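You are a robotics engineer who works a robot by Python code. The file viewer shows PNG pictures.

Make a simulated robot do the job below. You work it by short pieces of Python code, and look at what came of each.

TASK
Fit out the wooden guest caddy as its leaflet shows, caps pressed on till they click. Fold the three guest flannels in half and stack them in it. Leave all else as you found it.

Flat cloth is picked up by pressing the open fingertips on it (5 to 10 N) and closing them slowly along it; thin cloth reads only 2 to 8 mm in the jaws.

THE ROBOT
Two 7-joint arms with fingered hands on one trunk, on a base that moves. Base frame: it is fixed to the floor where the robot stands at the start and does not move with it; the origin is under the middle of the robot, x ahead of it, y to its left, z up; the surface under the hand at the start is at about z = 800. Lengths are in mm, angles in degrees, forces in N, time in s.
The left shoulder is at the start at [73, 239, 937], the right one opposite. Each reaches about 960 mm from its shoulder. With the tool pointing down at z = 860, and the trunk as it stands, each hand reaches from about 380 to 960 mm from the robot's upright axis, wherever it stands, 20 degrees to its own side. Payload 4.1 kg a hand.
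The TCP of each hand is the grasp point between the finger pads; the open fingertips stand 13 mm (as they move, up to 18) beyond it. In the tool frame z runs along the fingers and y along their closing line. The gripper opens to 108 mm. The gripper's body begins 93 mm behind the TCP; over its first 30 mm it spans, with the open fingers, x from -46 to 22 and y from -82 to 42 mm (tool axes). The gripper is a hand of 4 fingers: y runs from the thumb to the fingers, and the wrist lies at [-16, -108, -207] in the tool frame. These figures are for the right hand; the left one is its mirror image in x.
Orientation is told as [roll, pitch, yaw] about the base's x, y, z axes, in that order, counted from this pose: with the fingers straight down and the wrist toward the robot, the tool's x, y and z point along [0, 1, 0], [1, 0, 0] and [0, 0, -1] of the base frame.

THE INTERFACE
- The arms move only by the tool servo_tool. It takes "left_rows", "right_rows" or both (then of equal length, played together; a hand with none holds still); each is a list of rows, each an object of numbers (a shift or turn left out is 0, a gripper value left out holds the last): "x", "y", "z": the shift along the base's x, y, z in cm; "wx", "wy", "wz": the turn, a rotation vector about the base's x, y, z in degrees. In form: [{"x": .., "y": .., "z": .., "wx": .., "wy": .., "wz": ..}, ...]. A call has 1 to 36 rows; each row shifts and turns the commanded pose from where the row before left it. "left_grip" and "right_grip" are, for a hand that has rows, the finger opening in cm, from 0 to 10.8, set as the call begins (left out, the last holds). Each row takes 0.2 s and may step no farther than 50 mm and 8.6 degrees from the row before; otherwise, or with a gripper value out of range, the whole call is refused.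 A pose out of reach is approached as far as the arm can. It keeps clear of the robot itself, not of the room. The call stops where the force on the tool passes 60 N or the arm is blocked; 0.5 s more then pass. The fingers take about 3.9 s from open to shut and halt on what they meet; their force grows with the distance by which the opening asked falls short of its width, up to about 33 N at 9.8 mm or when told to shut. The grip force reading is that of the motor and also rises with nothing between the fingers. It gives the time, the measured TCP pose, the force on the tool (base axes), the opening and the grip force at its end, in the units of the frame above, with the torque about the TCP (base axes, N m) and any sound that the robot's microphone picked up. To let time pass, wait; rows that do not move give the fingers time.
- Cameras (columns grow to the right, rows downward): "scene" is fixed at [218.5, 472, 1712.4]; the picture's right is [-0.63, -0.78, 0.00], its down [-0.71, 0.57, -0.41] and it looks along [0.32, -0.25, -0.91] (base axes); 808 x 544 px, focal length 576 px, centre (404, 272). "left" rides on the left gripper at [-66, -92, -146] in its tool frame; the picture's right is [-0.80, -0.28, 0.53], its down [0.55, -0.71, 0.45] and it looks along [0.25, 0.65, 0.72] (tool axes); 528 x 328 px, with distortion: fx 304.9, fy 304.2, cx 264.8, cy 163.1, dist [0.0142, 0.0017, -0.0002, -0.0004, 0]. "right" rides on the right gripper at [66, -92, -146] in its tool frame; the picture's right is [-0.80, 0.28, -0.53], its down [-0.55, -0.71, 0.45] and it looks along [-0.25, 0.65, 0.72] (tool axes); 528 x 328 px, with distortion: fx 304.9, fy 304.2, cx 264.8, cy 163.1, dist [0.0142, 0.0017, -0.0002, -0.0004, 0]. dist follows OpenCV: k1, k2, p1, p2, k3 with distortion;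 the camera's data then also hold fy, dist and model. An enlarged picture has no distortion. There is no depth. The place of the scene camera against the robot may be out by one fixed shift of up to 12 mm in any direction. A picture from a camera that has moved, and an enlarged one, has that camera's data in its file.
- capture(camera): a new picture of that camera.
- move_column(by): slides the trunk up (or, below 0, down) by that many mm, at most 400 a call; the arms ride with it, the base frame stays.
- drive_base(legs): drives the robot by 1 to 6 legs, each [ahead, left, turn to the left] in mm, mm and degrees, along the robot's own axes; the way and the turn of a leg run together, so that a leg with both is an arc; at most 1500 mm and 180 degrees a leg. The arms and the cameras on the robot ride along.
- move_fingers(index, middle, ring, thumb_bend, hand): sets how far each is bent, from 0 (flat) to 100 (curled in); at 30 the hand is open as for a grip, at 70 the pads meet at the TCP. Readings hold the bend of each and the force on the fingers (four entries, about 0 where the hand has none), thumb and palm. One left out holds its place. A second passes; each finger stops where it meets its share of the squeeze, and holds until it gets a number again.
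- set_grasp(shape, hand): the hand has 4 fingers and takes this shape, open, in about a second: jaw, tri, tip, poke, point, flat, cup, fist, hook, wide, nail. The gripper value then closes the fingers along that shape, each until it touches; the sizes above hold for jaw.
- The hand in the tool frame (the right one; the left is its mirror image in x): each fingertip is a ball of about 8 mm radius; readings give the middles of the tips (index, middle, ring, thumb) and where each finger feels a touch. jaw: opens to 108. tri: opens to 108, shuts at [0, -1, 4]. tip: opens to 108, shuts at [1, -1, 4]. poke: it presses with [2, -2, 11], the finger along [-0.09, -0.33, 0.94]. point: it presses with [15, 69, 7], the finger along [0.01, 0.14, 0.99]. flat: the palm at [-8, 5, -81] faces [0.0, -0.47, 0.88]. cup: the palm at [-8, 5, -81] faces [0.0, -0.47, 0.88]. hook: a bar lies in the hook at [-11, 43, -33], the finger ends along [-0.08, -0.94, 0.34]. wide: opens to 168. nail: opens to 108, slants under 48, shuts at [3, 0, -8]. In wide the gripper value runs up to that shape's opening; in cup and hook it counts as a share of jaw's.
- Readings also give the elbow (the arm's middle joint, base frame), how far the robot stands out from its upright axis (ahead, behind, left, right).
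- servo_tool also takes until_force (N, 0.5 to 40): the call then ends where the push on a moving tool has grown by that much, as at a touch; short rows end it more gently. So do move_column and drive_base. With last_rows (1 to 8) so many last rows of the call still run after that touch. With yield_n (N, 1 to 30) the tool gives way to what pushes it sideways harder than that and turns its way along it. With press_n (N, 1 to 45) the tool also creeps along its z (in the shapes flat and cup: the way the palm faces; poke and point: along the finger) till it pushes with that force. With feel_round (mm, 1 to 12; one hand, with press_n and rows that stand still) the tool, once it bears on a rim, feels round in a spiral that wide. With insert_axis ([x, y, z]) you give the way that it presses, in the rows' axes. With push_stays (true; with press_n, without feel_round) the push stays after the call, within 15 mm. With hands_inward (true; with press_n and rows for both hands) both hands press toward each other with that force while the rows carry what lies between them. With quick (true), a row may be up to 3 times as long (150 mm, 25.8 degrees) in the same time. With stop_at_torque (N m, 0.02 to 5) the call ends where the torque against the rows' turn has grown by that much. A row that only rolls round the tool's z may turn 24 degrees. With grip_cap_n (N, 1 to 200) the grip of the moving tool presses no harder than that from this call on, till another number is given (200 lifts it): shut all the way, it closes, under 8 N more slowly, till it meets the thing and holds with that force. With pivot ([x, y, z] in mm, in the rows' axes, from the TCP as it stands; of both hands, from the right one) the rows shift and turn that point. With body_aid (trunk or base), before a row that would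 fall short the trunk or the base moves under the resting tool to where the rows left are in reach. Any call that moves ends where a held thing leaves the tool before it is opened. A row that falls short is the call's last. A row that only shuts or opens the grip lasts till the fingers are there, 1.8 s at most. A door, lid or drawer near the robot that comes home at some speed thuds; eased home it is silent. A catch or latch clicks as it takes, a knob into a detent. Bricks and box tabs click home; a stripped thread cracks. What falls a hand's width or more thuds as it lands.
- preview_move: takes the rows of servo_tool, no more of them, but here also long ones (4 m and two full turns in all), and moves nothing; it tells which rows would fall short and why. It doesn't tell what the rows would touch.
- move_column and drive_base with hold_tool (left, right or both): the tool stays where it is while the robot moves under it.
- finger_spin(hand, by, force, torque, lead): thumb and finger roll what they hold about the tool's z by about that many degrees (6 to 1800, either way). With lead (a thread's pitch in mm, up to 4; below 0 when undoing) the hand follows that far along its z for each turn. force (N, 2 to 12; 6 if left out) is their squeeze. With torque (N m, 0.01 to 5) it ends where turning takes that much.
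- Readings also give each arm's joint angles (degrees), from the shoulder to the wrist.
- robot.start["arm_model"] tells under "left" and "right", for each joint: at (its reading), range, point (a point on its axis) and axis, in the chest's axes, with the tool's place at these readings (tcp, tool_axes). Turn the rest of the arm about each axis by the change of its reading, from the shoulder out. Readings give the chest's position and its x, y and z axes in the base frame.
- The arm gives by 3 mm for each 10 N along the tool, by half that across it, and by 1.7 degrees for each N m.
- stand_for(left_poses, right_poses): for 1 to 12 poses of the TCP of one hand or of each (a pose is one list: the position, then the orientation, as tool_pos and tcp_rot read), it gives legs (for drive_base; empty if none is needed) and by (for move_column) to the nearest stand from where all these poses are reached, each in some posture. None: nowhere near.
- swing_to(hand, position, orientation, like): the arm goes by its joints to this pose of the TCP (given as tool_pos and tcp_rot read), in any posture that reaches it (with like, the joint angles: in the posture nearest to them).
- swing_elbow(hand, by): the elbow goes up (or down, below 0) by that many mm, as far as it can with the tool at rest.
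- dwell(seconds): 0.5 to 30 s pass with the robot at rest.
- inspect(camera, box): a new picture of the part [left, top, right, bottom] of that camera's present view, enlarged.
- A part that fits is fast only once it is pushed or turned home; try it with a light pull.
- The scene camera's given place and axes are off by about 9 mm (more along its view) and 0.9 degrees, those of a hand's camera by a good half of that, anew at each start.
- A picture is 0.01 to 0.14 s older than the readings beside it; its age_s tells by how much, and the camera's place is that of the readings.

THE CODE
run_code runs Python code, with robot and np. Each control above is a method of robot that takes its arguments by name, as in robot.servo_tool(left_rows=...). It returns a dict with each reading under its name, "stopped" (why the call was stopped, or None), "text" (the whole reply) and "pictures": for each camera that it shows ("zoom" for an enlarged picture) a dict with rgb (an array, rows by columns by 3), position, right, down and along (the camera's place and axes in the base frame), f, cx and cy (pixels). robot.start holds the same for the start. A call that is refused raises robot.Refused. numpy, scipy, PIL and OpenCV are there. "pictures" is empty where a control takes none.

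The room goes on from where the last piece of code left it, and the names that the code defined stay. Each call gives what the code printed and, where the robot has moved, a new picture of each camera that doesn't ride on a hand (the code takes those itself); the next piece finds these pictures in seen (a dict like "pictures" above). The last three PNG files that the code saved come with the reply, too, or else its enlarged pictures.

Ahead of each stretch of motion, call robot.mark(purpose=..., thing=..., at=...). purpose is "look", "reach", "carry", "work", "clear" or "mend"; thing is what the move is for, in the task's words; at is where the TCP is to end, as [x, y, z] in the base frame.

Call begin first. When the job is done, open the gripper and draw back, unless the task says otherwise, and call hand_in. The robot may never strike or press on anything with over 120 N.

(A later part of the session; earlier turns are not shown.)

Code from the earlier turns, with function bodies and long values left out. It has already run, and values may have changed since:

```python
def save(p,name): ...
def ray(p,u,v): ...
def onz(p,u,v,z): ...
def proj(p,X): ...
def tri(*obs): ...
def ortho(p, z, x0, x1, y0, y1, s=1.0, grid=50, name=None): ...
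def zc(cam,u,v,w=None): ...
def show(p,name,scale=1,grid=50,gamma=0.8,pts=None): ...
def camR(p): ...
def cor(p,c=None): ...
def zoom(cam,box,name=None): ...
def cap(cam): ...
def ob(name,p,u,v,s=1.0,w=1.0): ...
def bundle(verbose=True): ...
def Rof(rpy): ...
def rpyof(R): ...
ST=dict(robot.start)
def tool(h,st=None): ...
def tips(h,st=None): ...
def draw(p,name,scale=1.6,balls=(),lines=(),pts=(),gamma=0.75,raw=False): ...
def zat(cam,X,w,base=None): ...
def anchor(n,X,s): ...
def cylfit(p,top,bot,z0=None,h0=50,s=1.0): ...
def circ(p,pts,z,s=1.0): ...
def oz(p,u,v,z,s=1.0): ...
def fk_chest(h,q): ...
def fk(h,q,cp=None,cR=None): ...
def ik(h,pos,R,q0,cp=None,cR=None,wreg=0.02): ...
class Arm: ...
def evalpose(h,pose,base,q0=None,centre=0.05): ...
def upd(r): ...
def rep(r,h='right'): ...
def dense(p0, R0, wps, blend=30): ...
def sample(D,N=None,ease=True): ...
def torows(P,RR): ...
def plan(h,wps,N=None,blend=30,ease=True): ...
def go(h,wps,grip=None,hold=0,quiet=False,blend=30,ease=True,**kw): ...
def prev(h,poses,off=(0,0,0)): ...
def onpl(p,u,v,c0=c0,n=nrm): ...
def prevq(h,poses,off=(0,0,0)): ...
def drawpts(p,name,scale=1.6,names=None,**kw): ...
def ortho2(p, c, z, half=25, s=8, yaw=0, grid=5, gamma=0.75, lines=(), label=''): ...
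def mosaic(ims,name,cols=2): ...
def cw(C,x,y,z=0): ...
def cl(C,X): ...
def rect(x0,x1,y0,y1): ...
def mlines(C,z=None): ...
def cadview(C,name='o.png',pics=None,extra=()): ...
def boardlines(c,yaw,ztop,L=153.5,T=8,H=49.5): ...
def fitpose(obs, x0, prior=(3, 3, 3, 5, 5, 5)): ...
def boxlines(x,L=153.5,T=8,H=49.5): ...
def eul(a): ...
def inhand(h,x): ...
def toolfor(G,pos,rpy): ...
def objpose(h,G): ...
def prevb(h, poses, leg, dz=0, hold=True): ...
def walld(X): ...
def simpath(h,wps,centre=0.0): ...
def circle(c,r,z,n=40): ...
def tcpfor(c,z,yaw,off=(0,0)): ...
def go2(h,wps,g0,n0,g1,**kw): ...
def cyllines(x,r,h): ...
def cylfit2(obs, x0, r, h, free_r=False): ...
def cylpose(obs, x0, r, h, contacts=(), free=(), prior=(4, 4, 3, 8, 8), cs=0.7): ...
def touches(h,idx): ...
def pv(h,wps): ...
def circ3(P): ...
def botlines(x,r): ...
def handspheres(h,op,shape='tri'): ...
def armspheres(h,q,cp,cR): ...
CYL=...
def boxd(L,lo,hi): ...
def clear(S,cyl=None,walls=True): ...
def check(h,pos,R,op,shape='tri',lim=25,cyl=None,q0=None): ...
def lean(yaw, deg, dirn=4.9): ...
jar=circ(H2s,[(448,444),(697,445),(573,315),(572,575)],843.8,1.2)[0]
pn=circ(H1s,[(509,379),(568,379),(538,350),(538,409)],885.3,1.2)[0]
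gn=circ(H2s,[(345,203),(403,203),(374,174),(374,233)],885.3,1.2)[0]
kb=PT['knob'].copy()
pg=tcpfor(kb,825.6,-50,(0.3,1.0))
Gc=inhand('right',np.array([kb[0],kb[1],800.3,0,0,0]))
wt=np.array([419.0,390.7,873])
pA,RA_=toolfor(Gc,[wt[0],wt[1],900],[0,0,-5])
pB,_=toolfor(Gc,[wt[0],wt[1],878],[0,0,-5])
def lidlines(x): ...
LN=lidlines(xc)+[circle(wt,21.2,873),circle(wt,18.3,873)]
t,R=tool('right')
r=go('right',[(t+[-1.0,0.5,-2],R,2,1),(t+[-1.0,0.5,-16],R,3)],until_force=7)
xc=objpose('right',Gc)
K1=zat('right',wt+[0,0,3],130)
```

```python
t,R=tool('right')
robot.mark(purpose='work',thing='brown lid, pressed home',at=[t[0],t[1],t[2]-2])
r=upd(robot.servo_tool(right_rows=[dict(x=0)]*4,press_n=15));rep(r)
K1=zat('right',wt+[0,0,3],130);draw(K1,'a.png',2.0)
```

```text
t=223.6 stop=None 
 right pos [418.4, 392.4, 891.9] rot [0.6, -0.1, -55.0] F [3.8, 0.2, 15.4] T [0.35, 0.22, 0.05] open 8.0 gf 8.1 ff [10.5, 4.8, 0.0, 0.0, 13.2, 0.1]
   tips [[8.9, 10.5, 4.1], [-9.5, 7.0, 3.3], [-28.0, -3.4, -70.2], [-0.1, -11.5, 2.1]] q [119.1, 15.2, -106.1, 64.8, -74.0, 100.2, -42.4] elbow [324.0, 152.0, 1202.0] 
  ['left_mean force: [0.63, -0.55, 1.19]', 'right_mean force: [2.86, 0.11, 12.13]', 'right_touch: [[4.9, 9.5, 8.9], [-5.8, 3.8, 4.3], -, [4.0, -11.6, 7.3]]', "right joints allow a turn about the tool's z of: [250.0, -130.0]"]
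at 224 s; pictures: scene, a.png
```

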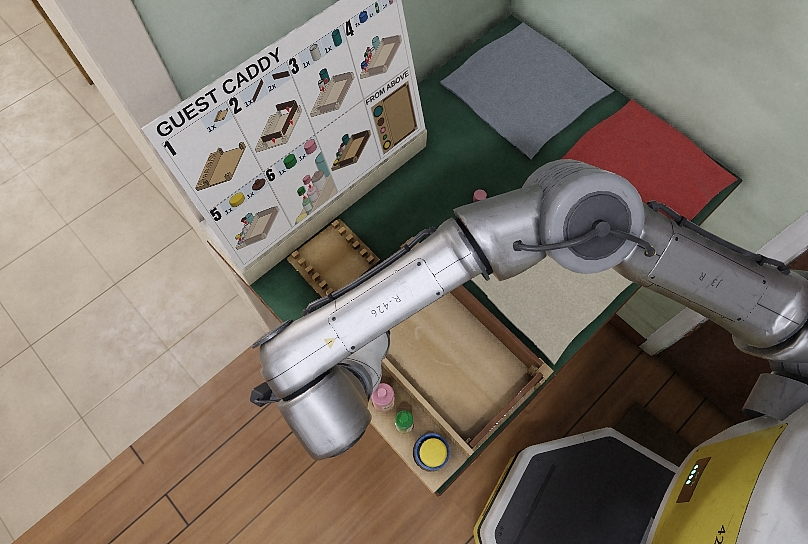

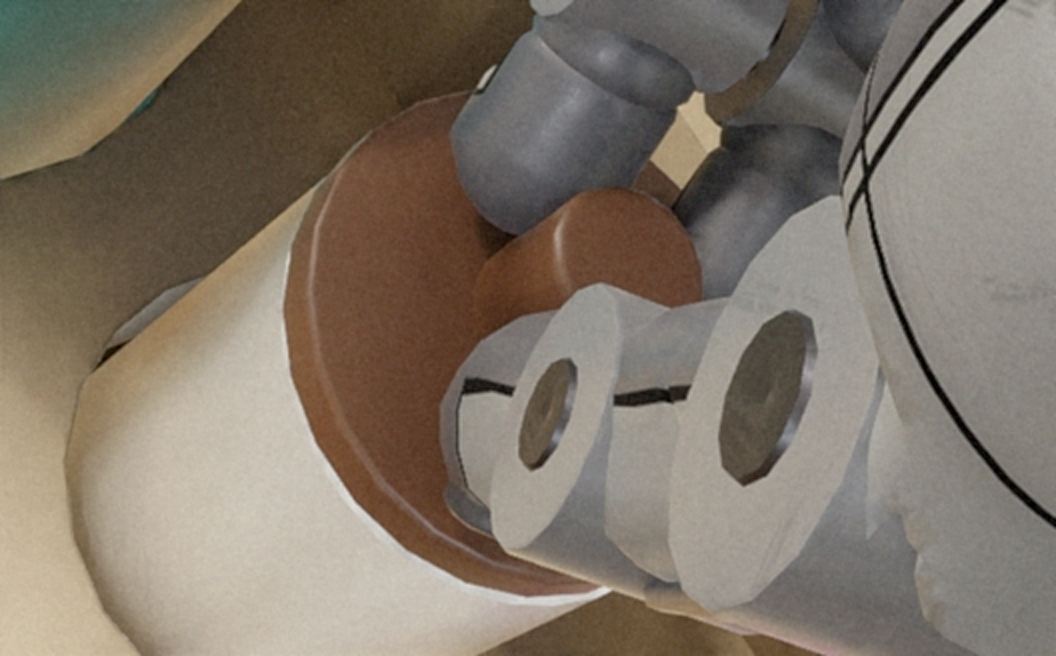

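```python
t,R=tool('right');CYL['white']=(wt[0],wt[1],21,878);CYL['knob']=(wt[0],wt[1],7,892);CYL['blue']=(jar[0],jar[1],25.4,854)
robot.mark(purpose='clear',thing='brown lid',at=[t[0],t[1],925])
r=go('right',[(t+[0.5,0,4.5],None,2.5)],grip=24,hold=3,quiet=True);print(r['right_tool_pos'],r['right_finger forces'],r['right_opening'])
gc=np.array([526.2,89.1,817.3]);pc=np.array([554.2,22.6,817.3])
pg=tcpfor(gc,815,-45,(0.8,0));print(check('right',pg,[0,0,-45],36,lim=15))
t,R=tool('right')
wps=[([t[0],t[1],925],None,12,14),([pg[0]-5,pg[1]+15,900],[0,0,-45],38,25),([pg[0],pg[1],843],None,12)]
rows=plan('right',wps)
r=upd(robot.servo_tool(right_rows=rows[:3]))
robot.mark(purpose='reach',thing='green cap',at=list(pg))
r=upd(robot.servo_tool(right_rows=rows[3:],right_grip=3.5));rep(r)
K1=zat('right',gc-[0,0,8],100);draw(K1,'a.png',lines=[circle(gc,11.6,817.3),circle(gc,11.6,800)],balls=[(X,8) for X in tips('right')])
H1s=zc('scene',375,385,135);draw(H1s,'b.png',1.2)
```

```text
[418.8, 392.6, 892.1] [4.1, 1.5, 0.1, 0.1, 0.0, 0.1] 29.1
('hand', {'table': (3.0, 0)}, 'arm', {}, 'e', 0, [113.0, 56.0, -119.0, 102.0, -97.0, 80.0, -51.0])
t=229.2 stop=None 
 right pos [525.0, 88.3, 840.8] rot [-0.5, 0.2, -45.4] F [-0.5, 0.1, -0.4] T [0.18, -0.01, 0.09] open 33.9 gf 0.1 ff [0.0, 0.0, 0.0, 0.0, 0.0, 0.0]
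   tips [[9.3, 24.6, 4.0], [-8.4, 24.8, 3.8], [-27.5, -7.9, -60.0], [-2.6, -26.7, 2.3]] q [113.8, 57.9, -115.7, 102.2, -95.7, 83.7, -53.1] elbow [374.0, -128.0, 1217.0] 
  ["right joints allow a turn about the tool's z of: [260.0, -90.0]"]
at 229 s; pictures: scene, a.png, b.png
```

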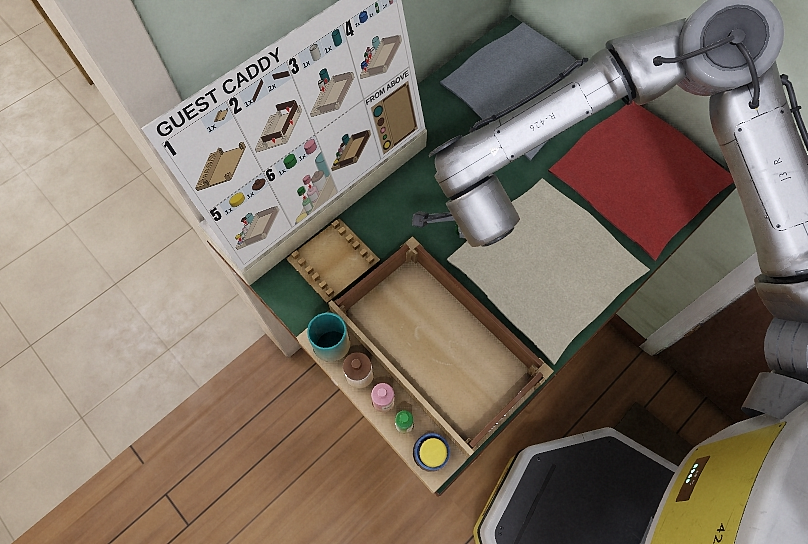

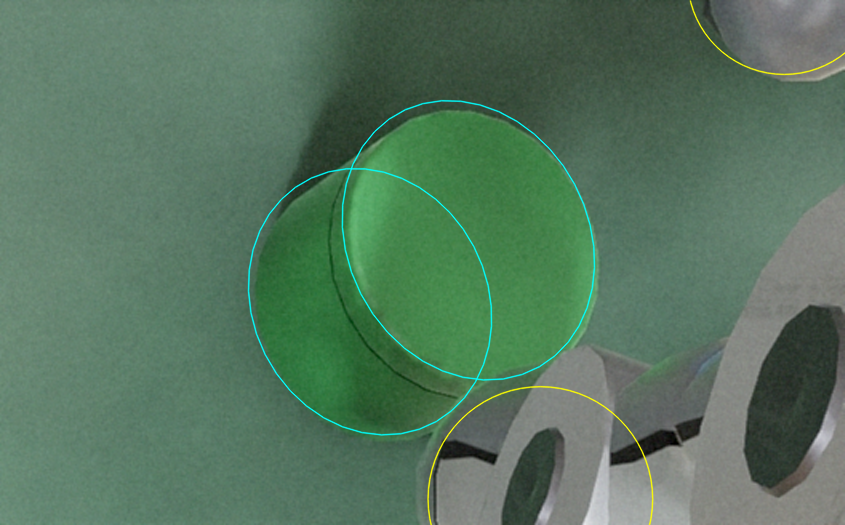

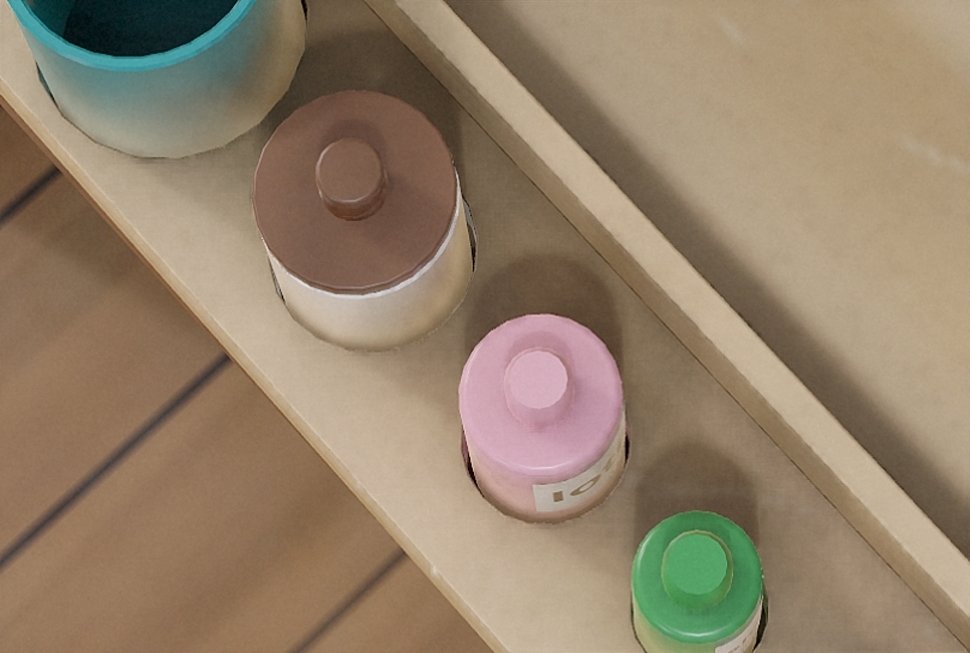

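```python
gc=np.array([525.7,88.8,817.3]);pg=tcpfor(gc,815,-45,(0.8,0))
r=go('right',[(pg,[0,0,-45],7)],until_force=7,quiet=True);print(r['stopped'],r['right_finger forces'],r['right_tool_pos'])
r=upd(robot.servo_tool(right_rows=[dict(x=0)]*2,right_grip=0,grip_cap_n=18));rep(r)
c,rr=circ3([ST['right_touch'][i] for i in (0,1,3)]);print(c,rr)
K0=zat('right',gc-[0,0,8],100);draw(K0,'b.png',lines=[circle(gc,11.6,817.3),circle(gc,11.6,800)])
t,R=tool('right');Gc=inhand('right',np.array([gc[0],gc[1],800.2,0,0,0]))
robot.mark(purpose='carry',thing='green cap',at=[gn[0],gn[1],887])
pA,RA_=toolfor(Gc,[gn[0],gn[1],915],[0,0,-8]);pB,_=toolfor(Gc,[gn[0],gn[1],892],[0,0,-8])
r=go('right',[([t[0],t[1],905],None,18,30),(pA+[3,-40,2],RA_,36,20),(pA,RA_,14,10),(pB,RA_,7)],hold=1)
xc=objpose('right',Gc);print(xc,gn)
LN=cyllines(xc,11.6,17.3)+[circle(gn,5.9,885.3),circle(gn,13.3,869.8)]
K1=zat('right',xc[:3]+[0,0,-3],110);draw(K1,'a.png',2.0,lines=LN)
```

```text
None [0.0, 0.1, 0.1, 0.0, 0.1, 0.0] [525.4, 88.2, 815.0]
t=232.8 stop=None 
 right pos [525.3, 88.6, 815.4] rot [-0.1, 0.3, -44.9] F [-0.6, -0.3, 1.8] T [0.38, 0.03, 0.19] open 12.5 gf 13.0 ff [7.4, 5.1, 0.1, 0.0, 12.3, 0.0]
   tips [[8.9, 12.7, 4.6], [-10.4, 9.7, 4.6], [-26.9, -7.2, -67.1], [-0.1, -18.2, 2.3]] q [111.4, 56.9, -116.0, 102.6, -97.9, 81.9, -50.9] elbow [382.0, -123.0, 1204.0] 
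  ['left_mean force: [1.04, -0.3, 0.25]', 'right_mean force: [-0.59, -0.35, 1.89]', 'right_touch: [[8.2, 7.3, 4.2], [-6.8, 5.3, 3.9], -, [1.5, -11.9, 2.4]]', "right joints allow a turn about the tool's z of: [260.0, -80.0]"]
[ 1.7 -1.2] 10.701051807530892
t=237.7 stop=None 
 right pos [316.2, 382.9, 906.1] rot [0.1, 0.1, -52.7] F [0.3, 0.4, 0.1] T [0.1, -0.03, -0.03] open 10.2 gf 12.4 ff [10.8, 8.0, 0.0, 0.0, 11.9, 0.1]
   tips [[10.3, 13.2, 5.0], [-9.6, 8.9, 4.2], [-28.5, -4.5, -70.8], [0.9, -16.2, 2.2]] q [125.2, 15.6, -102.4, 80.0, -67.7, 99.9, -30.1] elbow [300.0, 153.0, 1238.0] 
  ['right_touch: [[9.5, 8.0, 3.7], [-4.3, 7.5, 4.8], -, [1.7, -11.6, 2.5]]', "right joints allow a turn about the tool's z of: [270.0, -140.0]"]
[316.7 383.  890.9   0.   -0.3  -7.8] [316.3 382.8   5.8]
at 238 s; pictures: scene, b.png, a.png
```

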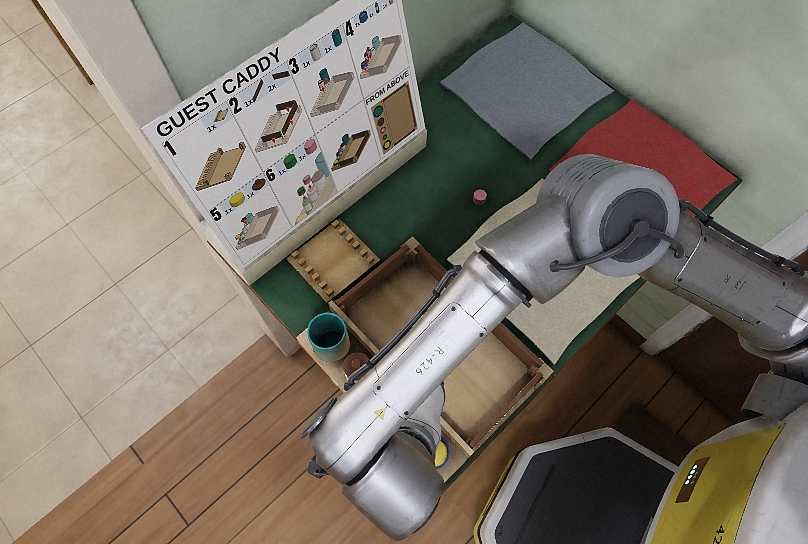

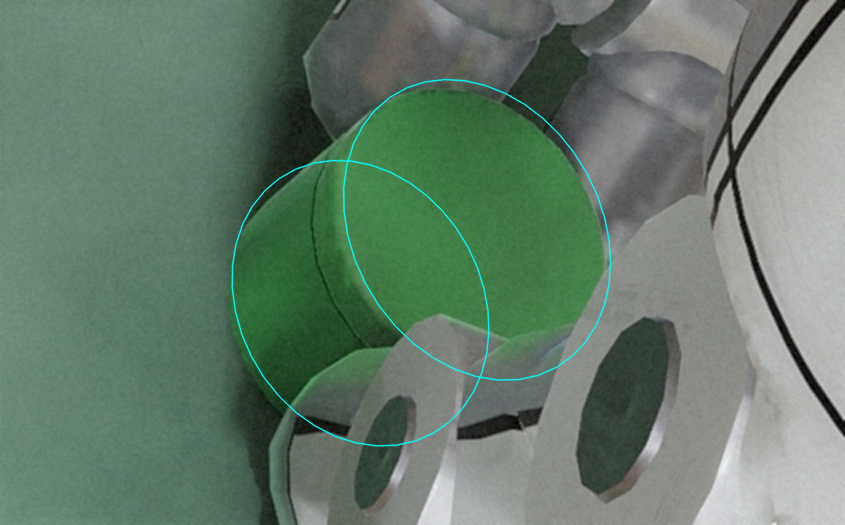

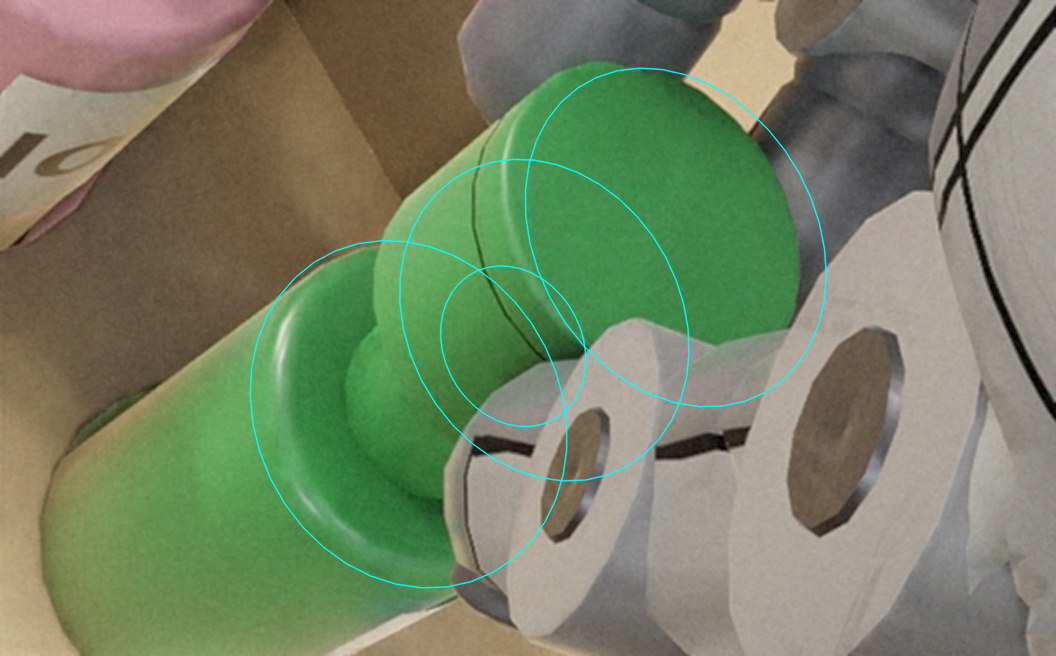

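```python
capo=[(K1,2,'side',[(470,146),(410,197),(525,100)]),(K1,2,(0.2,-0.1),[(374,280),(381,335),(382,240)]),(K1,2,(-1.4,-0.3),[(600,62),(700,88),(775,170),(798,270)]),(K1,2,(-4.0,0),[(473,210),(490,283),(540,355),(490,137)])]
x=cylpose(capo,xc,11.5,17.5,touches('right',[0,3]),prior=(4,4,1.0,4,4),cs=1.0,free='rh');print(x,xc)
print('bottle',cylpose([(K1,2,'side',[(200,352),(100,430),(420,615)]),(K1,2,(60,-6.0),[(346,390),(365,455),(420,497),(365,340)])],[gn[0],gn[1],811.5,0,0],13.3,58,prior=(3,3,0.5,0.5,0.5),free='r'))
draw(K1,'a.png',2.0,lines=cyllines(x,11.5,17.5)+[circle(gn,7.3,871.5)])
```

```text
res [-0.4 -0.3 -0.6  0.3 -0.2  0.4  0.4  0.2  0.  -0.1  0.2  0.1 -0.   0.1  0.2 -0.1] sd [0.4 0.7 0.9 2.  1.2 0.3 0.8] dr,dh [0.  0.9]
[317.4 384.8 890.7  -1.1   1.9   0. ] [316.7 383.  890.9   0.   -0.3  -7.8]
res [ 0.7 -0.1 -0.1 -0.   0.1  0.1 -0.7] sd [0.3 0.7 0.5 0.5 0.4 0.2 2. ] dr,dh [-0.  0.]
bottle [316.1 382.1 811.5   0.1  -0.2   0. ]
at 238 s; pictures: a.png
```

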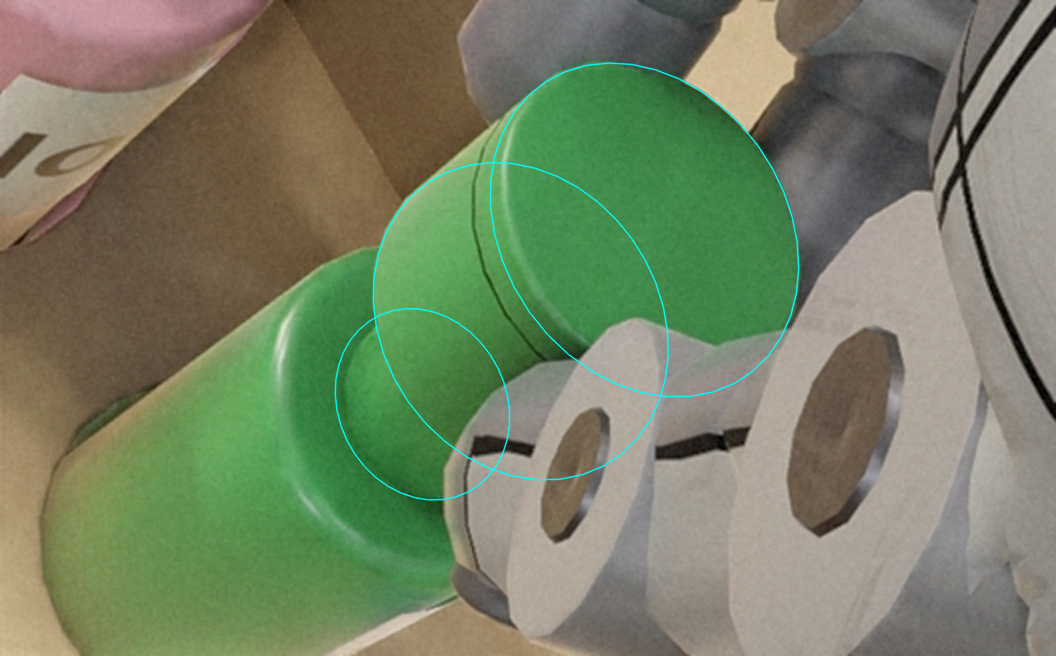

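```python
x[3:5]*=0.7;Gc=inhand('right',x);nk=np.array([316.1,382.3])
p1,R1_=toolfor(Gc,[nk[0],nk[1],888.5],[0,0,0]);p2,_=toolfor(Gc,[nk[0],nk[1],870],[0,0,0])
r=go('right',[(p1,R1_,1.8,0.7),(p2,R1_,3)],until_force=7)
xc=objpose('right',Gc);print(xc)
K1=zat('right',np.array([nk[0],nk[1],880]),110);draw(K1,'a.png',2.0,lines=cyllines(xc,11.5,18))
```

```text
t=240.5 stop=stopped in row 10 (right hand): the force on the tool changed by as much as was asked; the commanded pose now lies on the row's line, as far along as the tool got 
 right pos [314.7, 380.1, 890.1] rot [1.4, -0.2, -52.7] F [0.2, -0.2, 1.2] T [0.15, -0.05, 0.05] open 9.6 gf 18.6 ff [13.1, 8.7, 0.1, 0.0, 16.2, 0.0]
   tips [[10.3, 13.2, 5.0], [-9.0, 8.8, 3.8], [-28.5, -4.5, -70.8], [0.9, -16.2, 2.2]] q [124.4, 15.2, -102.9, 81.9, -69.0, 98.2, -27.4] elbow [302.0, 155.0, 1232.0] 
  ['right_touch: [[9.5, 7.7, 3.7], [-3.8, 6.6, 6.1], -, [2.2, -11.3, 3.4]]', "right joints allow a turn about the tool's z of: [270.0, -140.0]", "stopped in row 10 (right hand): the force on the tool changed by as much as was asked; the commanded pose now lies on the row's line, as far along as the tool got"]
[316.2 382.1 874.8  -0.2   0.1   0. ]
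at 241 s; pictures: scene, a.png
```

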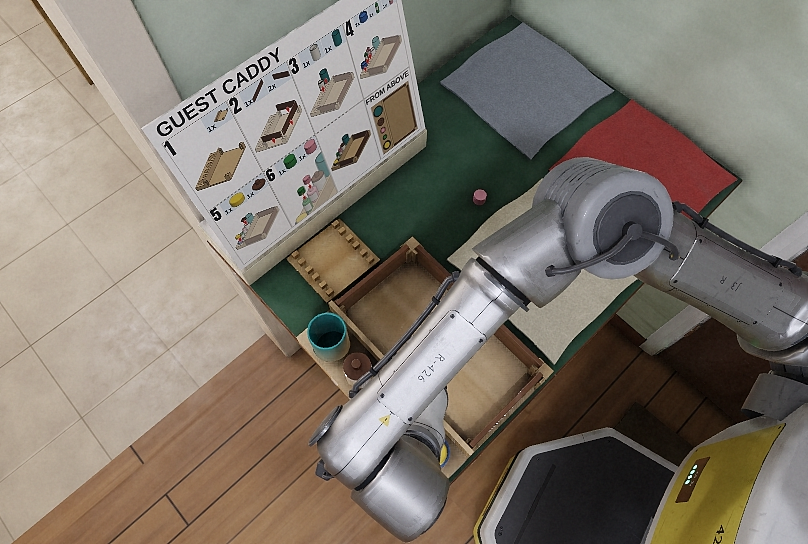

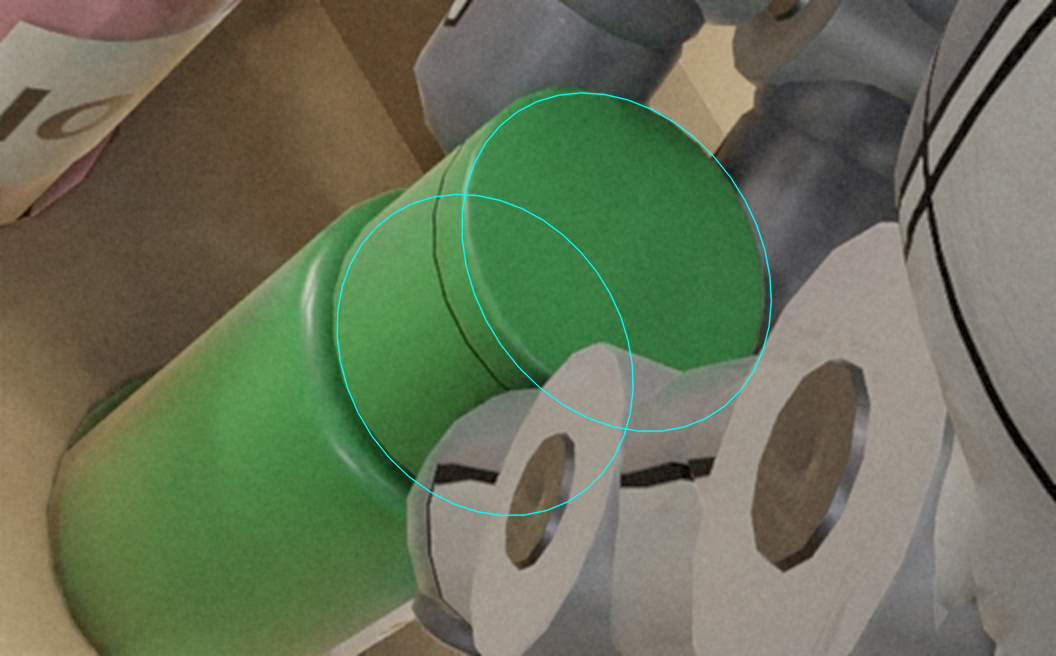

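```python
t,R=tool('right')
robot.mark(purpose='work',thing='green cap, pressed on till it clicks',at=[t[0],t[1],t[2]-3])
r=upd(robot.servo_tool(right_rows=[dict(x=0)]*6,press_n=22));rep(r);print(r['text'][-400:])
xc=objpose('right',Gc);print(xc)
K1=zat('right',np.array([nk[0],nk[1],880]),110);draw(K1,'a.png',2.0,lines=cyllines(xc,11.5,18))
```

```text
t=242.2 stop=None 
 right pos [314.6, 379.9, 885.5] rot [1.7, -0.1, -52.8] F [-2.6, 0.7, 20.2] T [0.33, -0.26, 0.09] open 9.6 gf 18.1 ff [13.8, 7.3, 0.0, 0.0, 19.6, 0.0]
   tips [[12.1, 11.6, 5.5], [-9.7, 6.5, 2.2], [-28.5, -4.5, -70.8], [0.9, -16.2, 2.2]] q [123.9, 14.9, -103.1, 82.0, -69.4, 97.8, -26.9] elbow [303.0, 156.0, 1229.0] 
  ['left_mean force: [1.12, -0.16, 1.93]', 'right_mean force: [-1.59, 0.95, 16.45]', 'right_touch: [[9.9, 8.0, 4.6], [-4.8, 4.1, 6.4], -, [2.2, -11.3, 3.0]]', "right joints allow a turn about the tool's z of: [270.0, -140.0]", 'heard: snap']
 82.0, -69.4, 97.8, -26.9]
right_elbow: [303.0, 156.0, 1229.0]
right joints allow a turn about the tool's z of: [270.0, -140.0]
trunk travel left (down, up): [-520.0, 420.0]
robot x, y, heading: [-122.4, 132.0, 20.0]
stands out: [560.0, 290.0, 700.0, 310.0]
chest position: [-122.7, 135.7, 1012.6]
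chest axes: [[0.9395, 0.3427, -0.0013], [-0.3427, 0.9395, -0.0026], [0.0003, 0.0029, 1.0]]
heard: snap
[316.1 382.  870.2   0.   -0.1  -0.1]
at 242 s; pictures: scene, a.png
```

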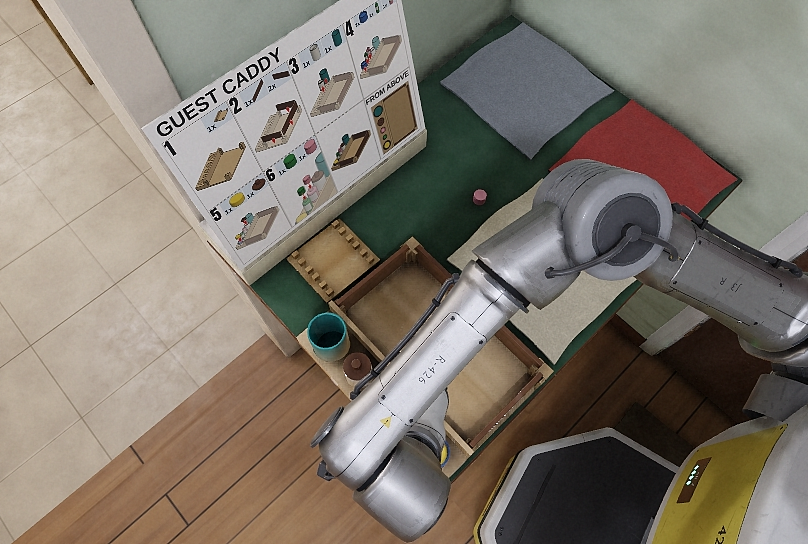

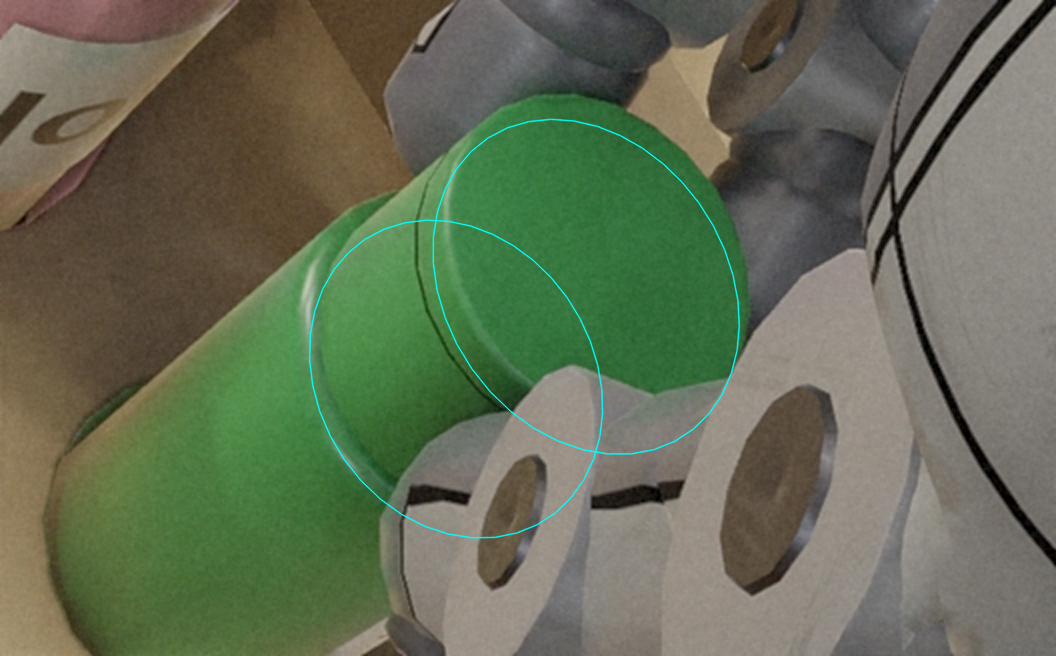

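```python
t,R=tool('right')
robot.mark(purpose='work',thing='green cap, light pull to check',at=[t[0],t[1],t[2]+6])
r=upd(robot.servo_tool(right_rows=[dict(z=0.25)]*3));rep(r)
xc=objpose('right',Gc);print(xc)
K1=zat('right',np.array([nk[0],nk[1],870]),130);draw(K1,'a.png',2.0,lines=[circle(nk,13.3,869.8)])
```

```text
t=243.3 stop=None 
 right pos [314.6, 380.2, 886.7] rot [1.7, -0.2, -52.8] F [-0.8, -1.0, 5.1] T [0.21, -0.05, 0.2] open 9.9 gf 17.9 ff [14.5, 12.6, 0.0, 0.1, 16.2, 0.0]
   tips [[10.9, 14.1, 4.6], [-9.6, 7.2, 3.0], [-28.5, -4.5, -70.8], [-0.3, -15.9, 3.5]] q [124.1, 15.0, -102.9, 82.1, -69.4, 98.0, -26.8] elbow [303.0, 156.0, 1230.0] 
  ['right_touch: [[8.9, 8.7, 6.1], [-5.0, 4.1, 8.5], -, [1.9, -10.5, 3.2]]', "right joints allow a turn about the tool's z of: [270.0, -140.0]"]
[316.1 382.2 871.4  -0.   -0.2  -0.1]
at 243 s; pictures: scene, a.png
```

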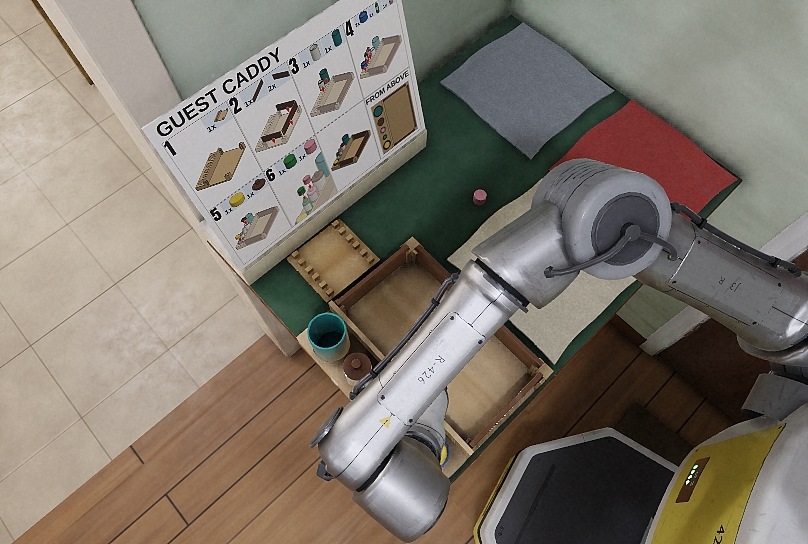

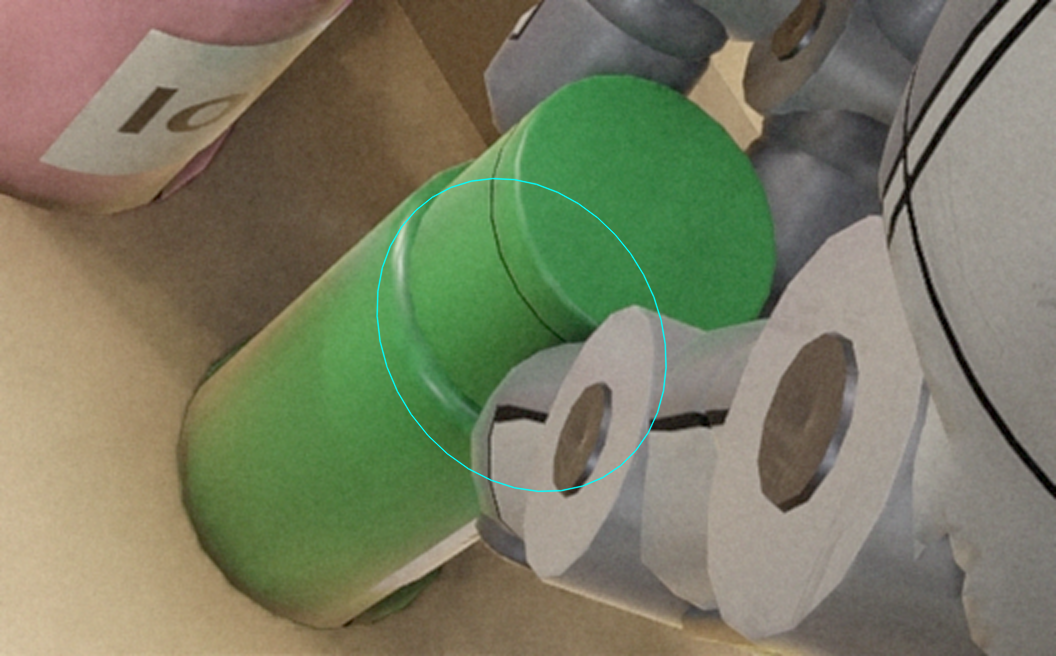

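```python
r=upd(robot.servo_tool(right_rows=[dict(z=0.25)]*3));rep(r)
xc=objpose('right',Gc);print(xc)
K1=zat('right',np.array([nk[0],nk[1],870]),130);draw(K1,'a.png',2.0,lines=[circle(nk,13.3,869.8)])
```

```text
t=244.4 stop=None 
 right pos [314.6, 380.3, 892.4] rot [1.7, -0.2, -52.8] F [1.0, -0.2, -1.6] T [0.19, -0.07, -0.16] open 10.6 gf 12.9 ff [9.0, 3.8, 0.1, 0.0, 10.3, 0.1]
   tips [[10.9, 14.1, 4.6], [-10.7, 6.9, 1.6], [-28.5, -4.5, -70.8], [-0.3, -15.9, 3.5]] q [124.5, 15.3, -102.6, 82.1, -69.1, 98.4, -27.1] elbow [302.0, 154.0, 1234.0] 
  ['right_touch: [[8.6, 9.6, 5.1], [-5.3, 5.3, 2.1], -, [1.8, -11.0, 3.0]]', "right joints allow a turn about the tool's z of: [270.0, -140.0]"]
[316.1 382.3 877.1  -0.   -0.2  -0.1]
at 244 s; pictures: scene, a.png
```

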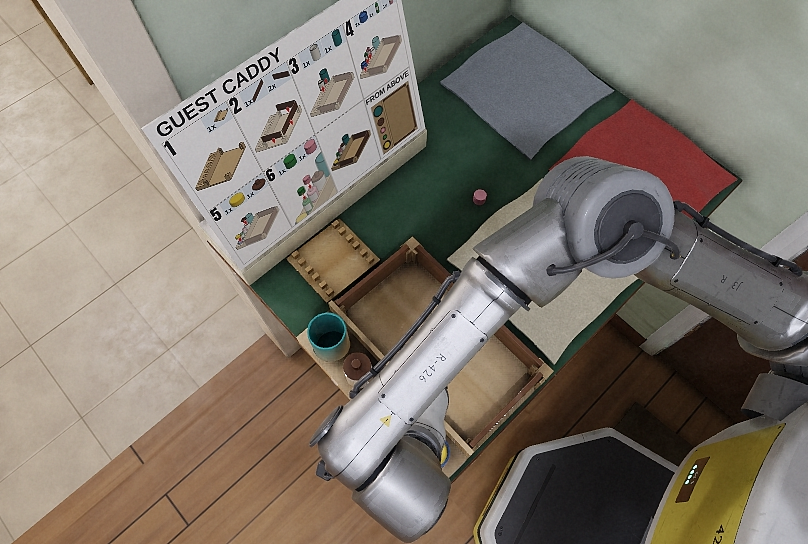

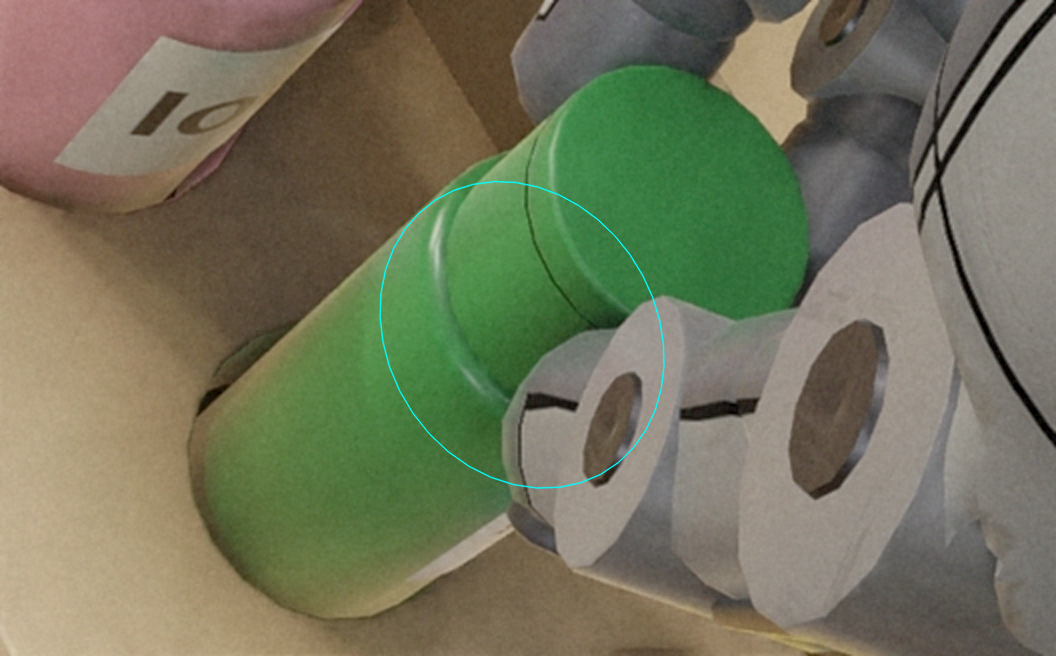

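```python
t,R=tool('right')
robot.mark(purpose='clear',thing='green cap',at=[t[0],t[1],925])
r=upd(robot.servo_tool(right_rows=[dict(z=-0.25),dict(z=-0.2),dict(z=-0.1)]));print(r['right_tool_pos'],r['right_force'])
r=upd(robot.servo_tool(right_rows=[dict(x=0)],right_grip=3.2));print(r['right_opening'],r['right_finger forces'])
CYL['gneck']=(nk[0],nk[1],11.6,890)
pg=tcpfor(pc,815,-45,(2.5,-0.8))
t,R=tool('right')
wps=[([t[0],t[1],927],None,12,14),([pg[0]-8,pg[1]+20,900],[0,0,-45],42,25),([pg[0],pg[1],843],None,12)]
robot.mark(purpose='reach',thing='pink cap',at=list(pg))
r=go('right',wps,grip=35)
K1=zat('right',pc-[0,0,8],100);draw(K1,'a.png',lines=[circle(pc,11.6,817.3),circle(pc,11.6,800)],balls=[(X,8) for X in tips('right')])
H1s=zc('scene',390,405,135);draw(H1s,'b.png',1.2,lines=[circle(pn,5.9,885.3),circle(nk,11.5,889.5)])
```

```text
[314.7, 380.2, 887.6] [0.7, 0.6, 1.7]
31.0 [0.0, 0.0, 0.1, 0.1, 0.0, 0.1]
t=251.3 stop=None 
 right pos [552.5, 19.6, 842.6] rot [-0.2, -0.1, -44.8] F [0.0, 0.8, -0.2] T [0.12, 0.05, 0.06] open 33.9 gf 0.1 ff [0.0, 0.1, 0.0, 0.0, 0.0, 0.0]
   tips [[10.3, 24.3, 4.1], [-9.6, 24.4, 3.8], [-27.4, -8.0, -59.7], [-2.3, -26.0, 2.9]] q [113.3, 67.2, -117.7, 103.1, -100.3, 81.1, -60.4] elbow [357.0, -188.0, 1211.0] 
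  ["right joints allow a turn about the tool's z of: [260.0, -80.0]"]
at 251 s; pictures: scene, a.png, b.png
```

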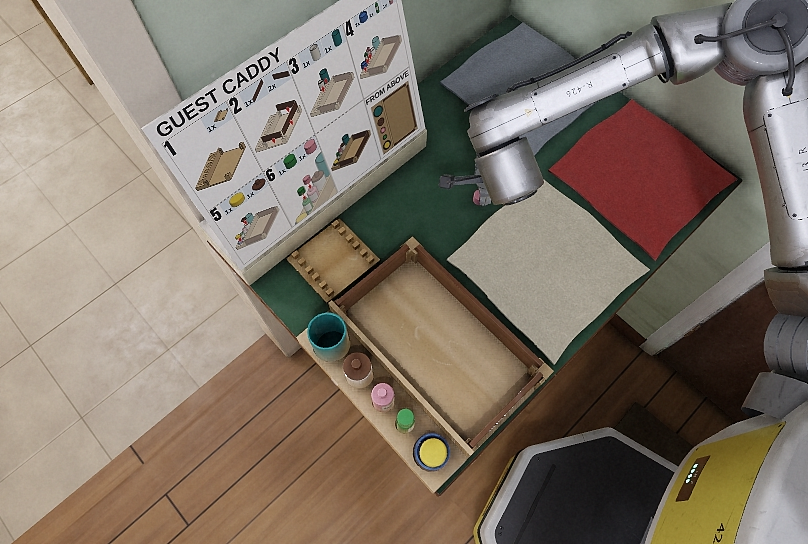

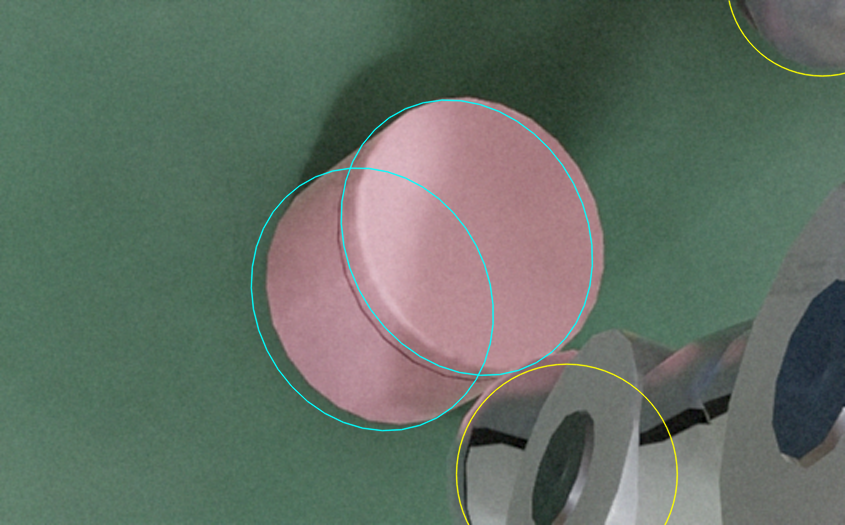

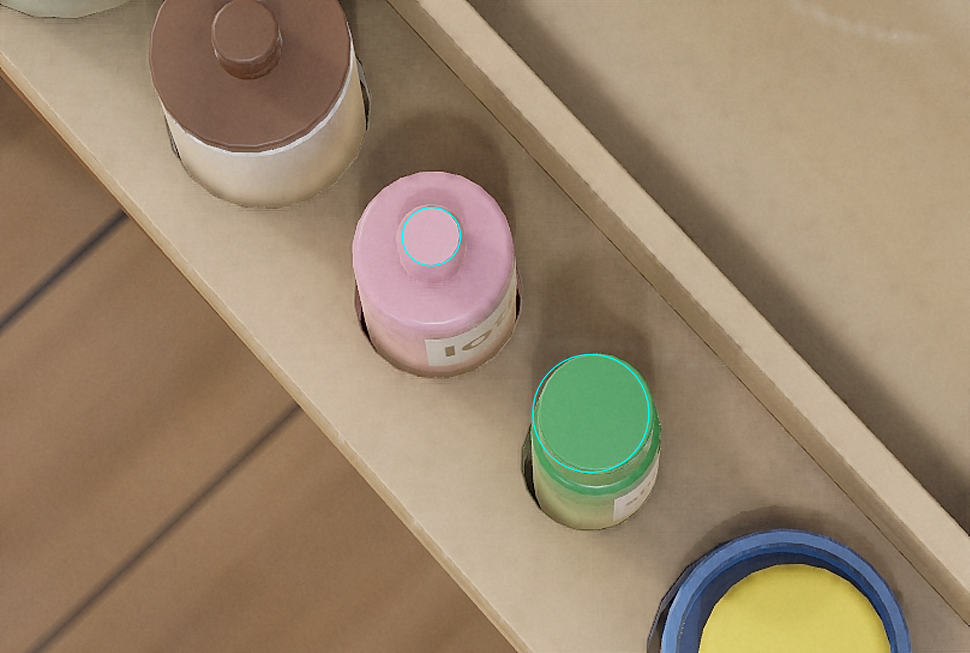

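```python
pc=np.array([554.0,21.5,817.3]);pg=tcpfor(pc,815.3,-45,(1.8,-0.8))
cy2={k:v for k,v in CYL.items() if k not in('pink','pneck')}
for yw in (-45,-55,-65,-75): print(yw,check('right',[pn[0],pn[1],886],[0,0,yw],28,lim=12,cyl=cy2)[1])
r=go('right',[(pg,[0,0,-45],7)],until_force=7,quiet=True);print(r['stopped'],r['right_finger forces'],r['right_tool_pos'])
r=upd(robot.servo_tool(right_rows=[dict(x=0)]*3,right_grip=0,grip_cap_n=18));rep(r)
t,R=tool('right');Gc=inhand('right',np.array([pc[0],pc[1],800.2,0,0,0]));Gc=(Gc[0]+[1.2,0,0],Gc[1])
robot.mark(purpose='carry',thing='pink cap',at=[pn[0],pn[1],887])
pA,RA_=toolfor(Gc,[pn[0],pn[1],917],[0,0,-10]);pB,_=toolfor(Gc,[pn[0],pn[1],892.5],[0,0,-10])
r=go('right',[([t[0],t[1],905],None,18,30),(pA+[3,-40,2],RA_,38,20),(pA,RA_,14,10),(pB,RA_,7)],hold=1)
xc=objpose('right',Gc);print(xc,pn)
K1=zat('right',xc[:3]+[0,0,-3],110);draw(K1,'a.png',2.0,lines=cyllines(xc,11.6,18)+[circle(pn,16.4,869.8),circle(pn,7,871.5)]);show(K1,'b.png',2.0)
```

```text
-45 {'white': (6.8, 0)}
-55 {'white': (10.0, 0)}
-65 {}
-75 {}
None [0.1, 0.0, 0.1, 0.0, 0.1, 0.1] [554.1, 19.8, 816.0]
t=255.2 stop=None 
 right pos [554.0, 19.7, 816.1] rot [0.2, -0.1, -45.3] F [1.2, 0.4, 0.5] T [0.15, 0.19, -0.08] open 13.1 gf 12.9 ff [8.3, 2.3, 0.0, 0.0, 10.2, 0.0]
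   tips [[9.7, 15.4, 4.9], [-10.4, 9.8, 3.1], [-27.2, -7.4, -68.8], [0.1, -14.9, 2.3]] q [110.4, 66.0, -117.9, 103.0, -102.2, 79.4, -57.6] elbow [366.0, -183.0, 1198.0] 
  ['left_mean force: [0.86, -0.4, 1.91]', 'right_mean force: [1.23, 0.35, 0.49]', 'right_touch: [[9.2, 10.9, 3.5], [-5.2, 6.7, 2.1], -, [1.9, -9.7, 1.5]]', "right joints allow a turn about the tool's z of: [260.0, -80.0]"]
t=260.3 stop=None 
 right pos [362.7, 383.7, 908.3] rot [0.1, 0.0, -55.1] F [0.9, 0.9, 1.4] T [0.11, 0.12, -0.12] open 11.5 gf 12.7 ff [10.6, 3.5, 0.0, 0.0, 10.5, 0.0]
   tips [[9.7, 15.4, 4.9], [-9.3, 10.2, 3.7], [-28.0, -3.9, -71.4], [0.1, -14.9, 2.3]] q [122.8, 16.6, -103.7, 73.7, -70.1, 101.5, -35.0] elbow [313.0, 146.0, 1226.0] 
  ['right_touch: [[7.6, 11.1, 4.6], [-4.5, 7.5, 3.3], -, [2.5, -10.9, 2.1]]', "right joints allow a turn about the tool's z of: [250.0, -140.0]"]
[364.  386.2 892.4   0.    0.1  -9.8] [364.3 385.6   5.9]
at 260 s; pictures: scene, a.png, b.png
```

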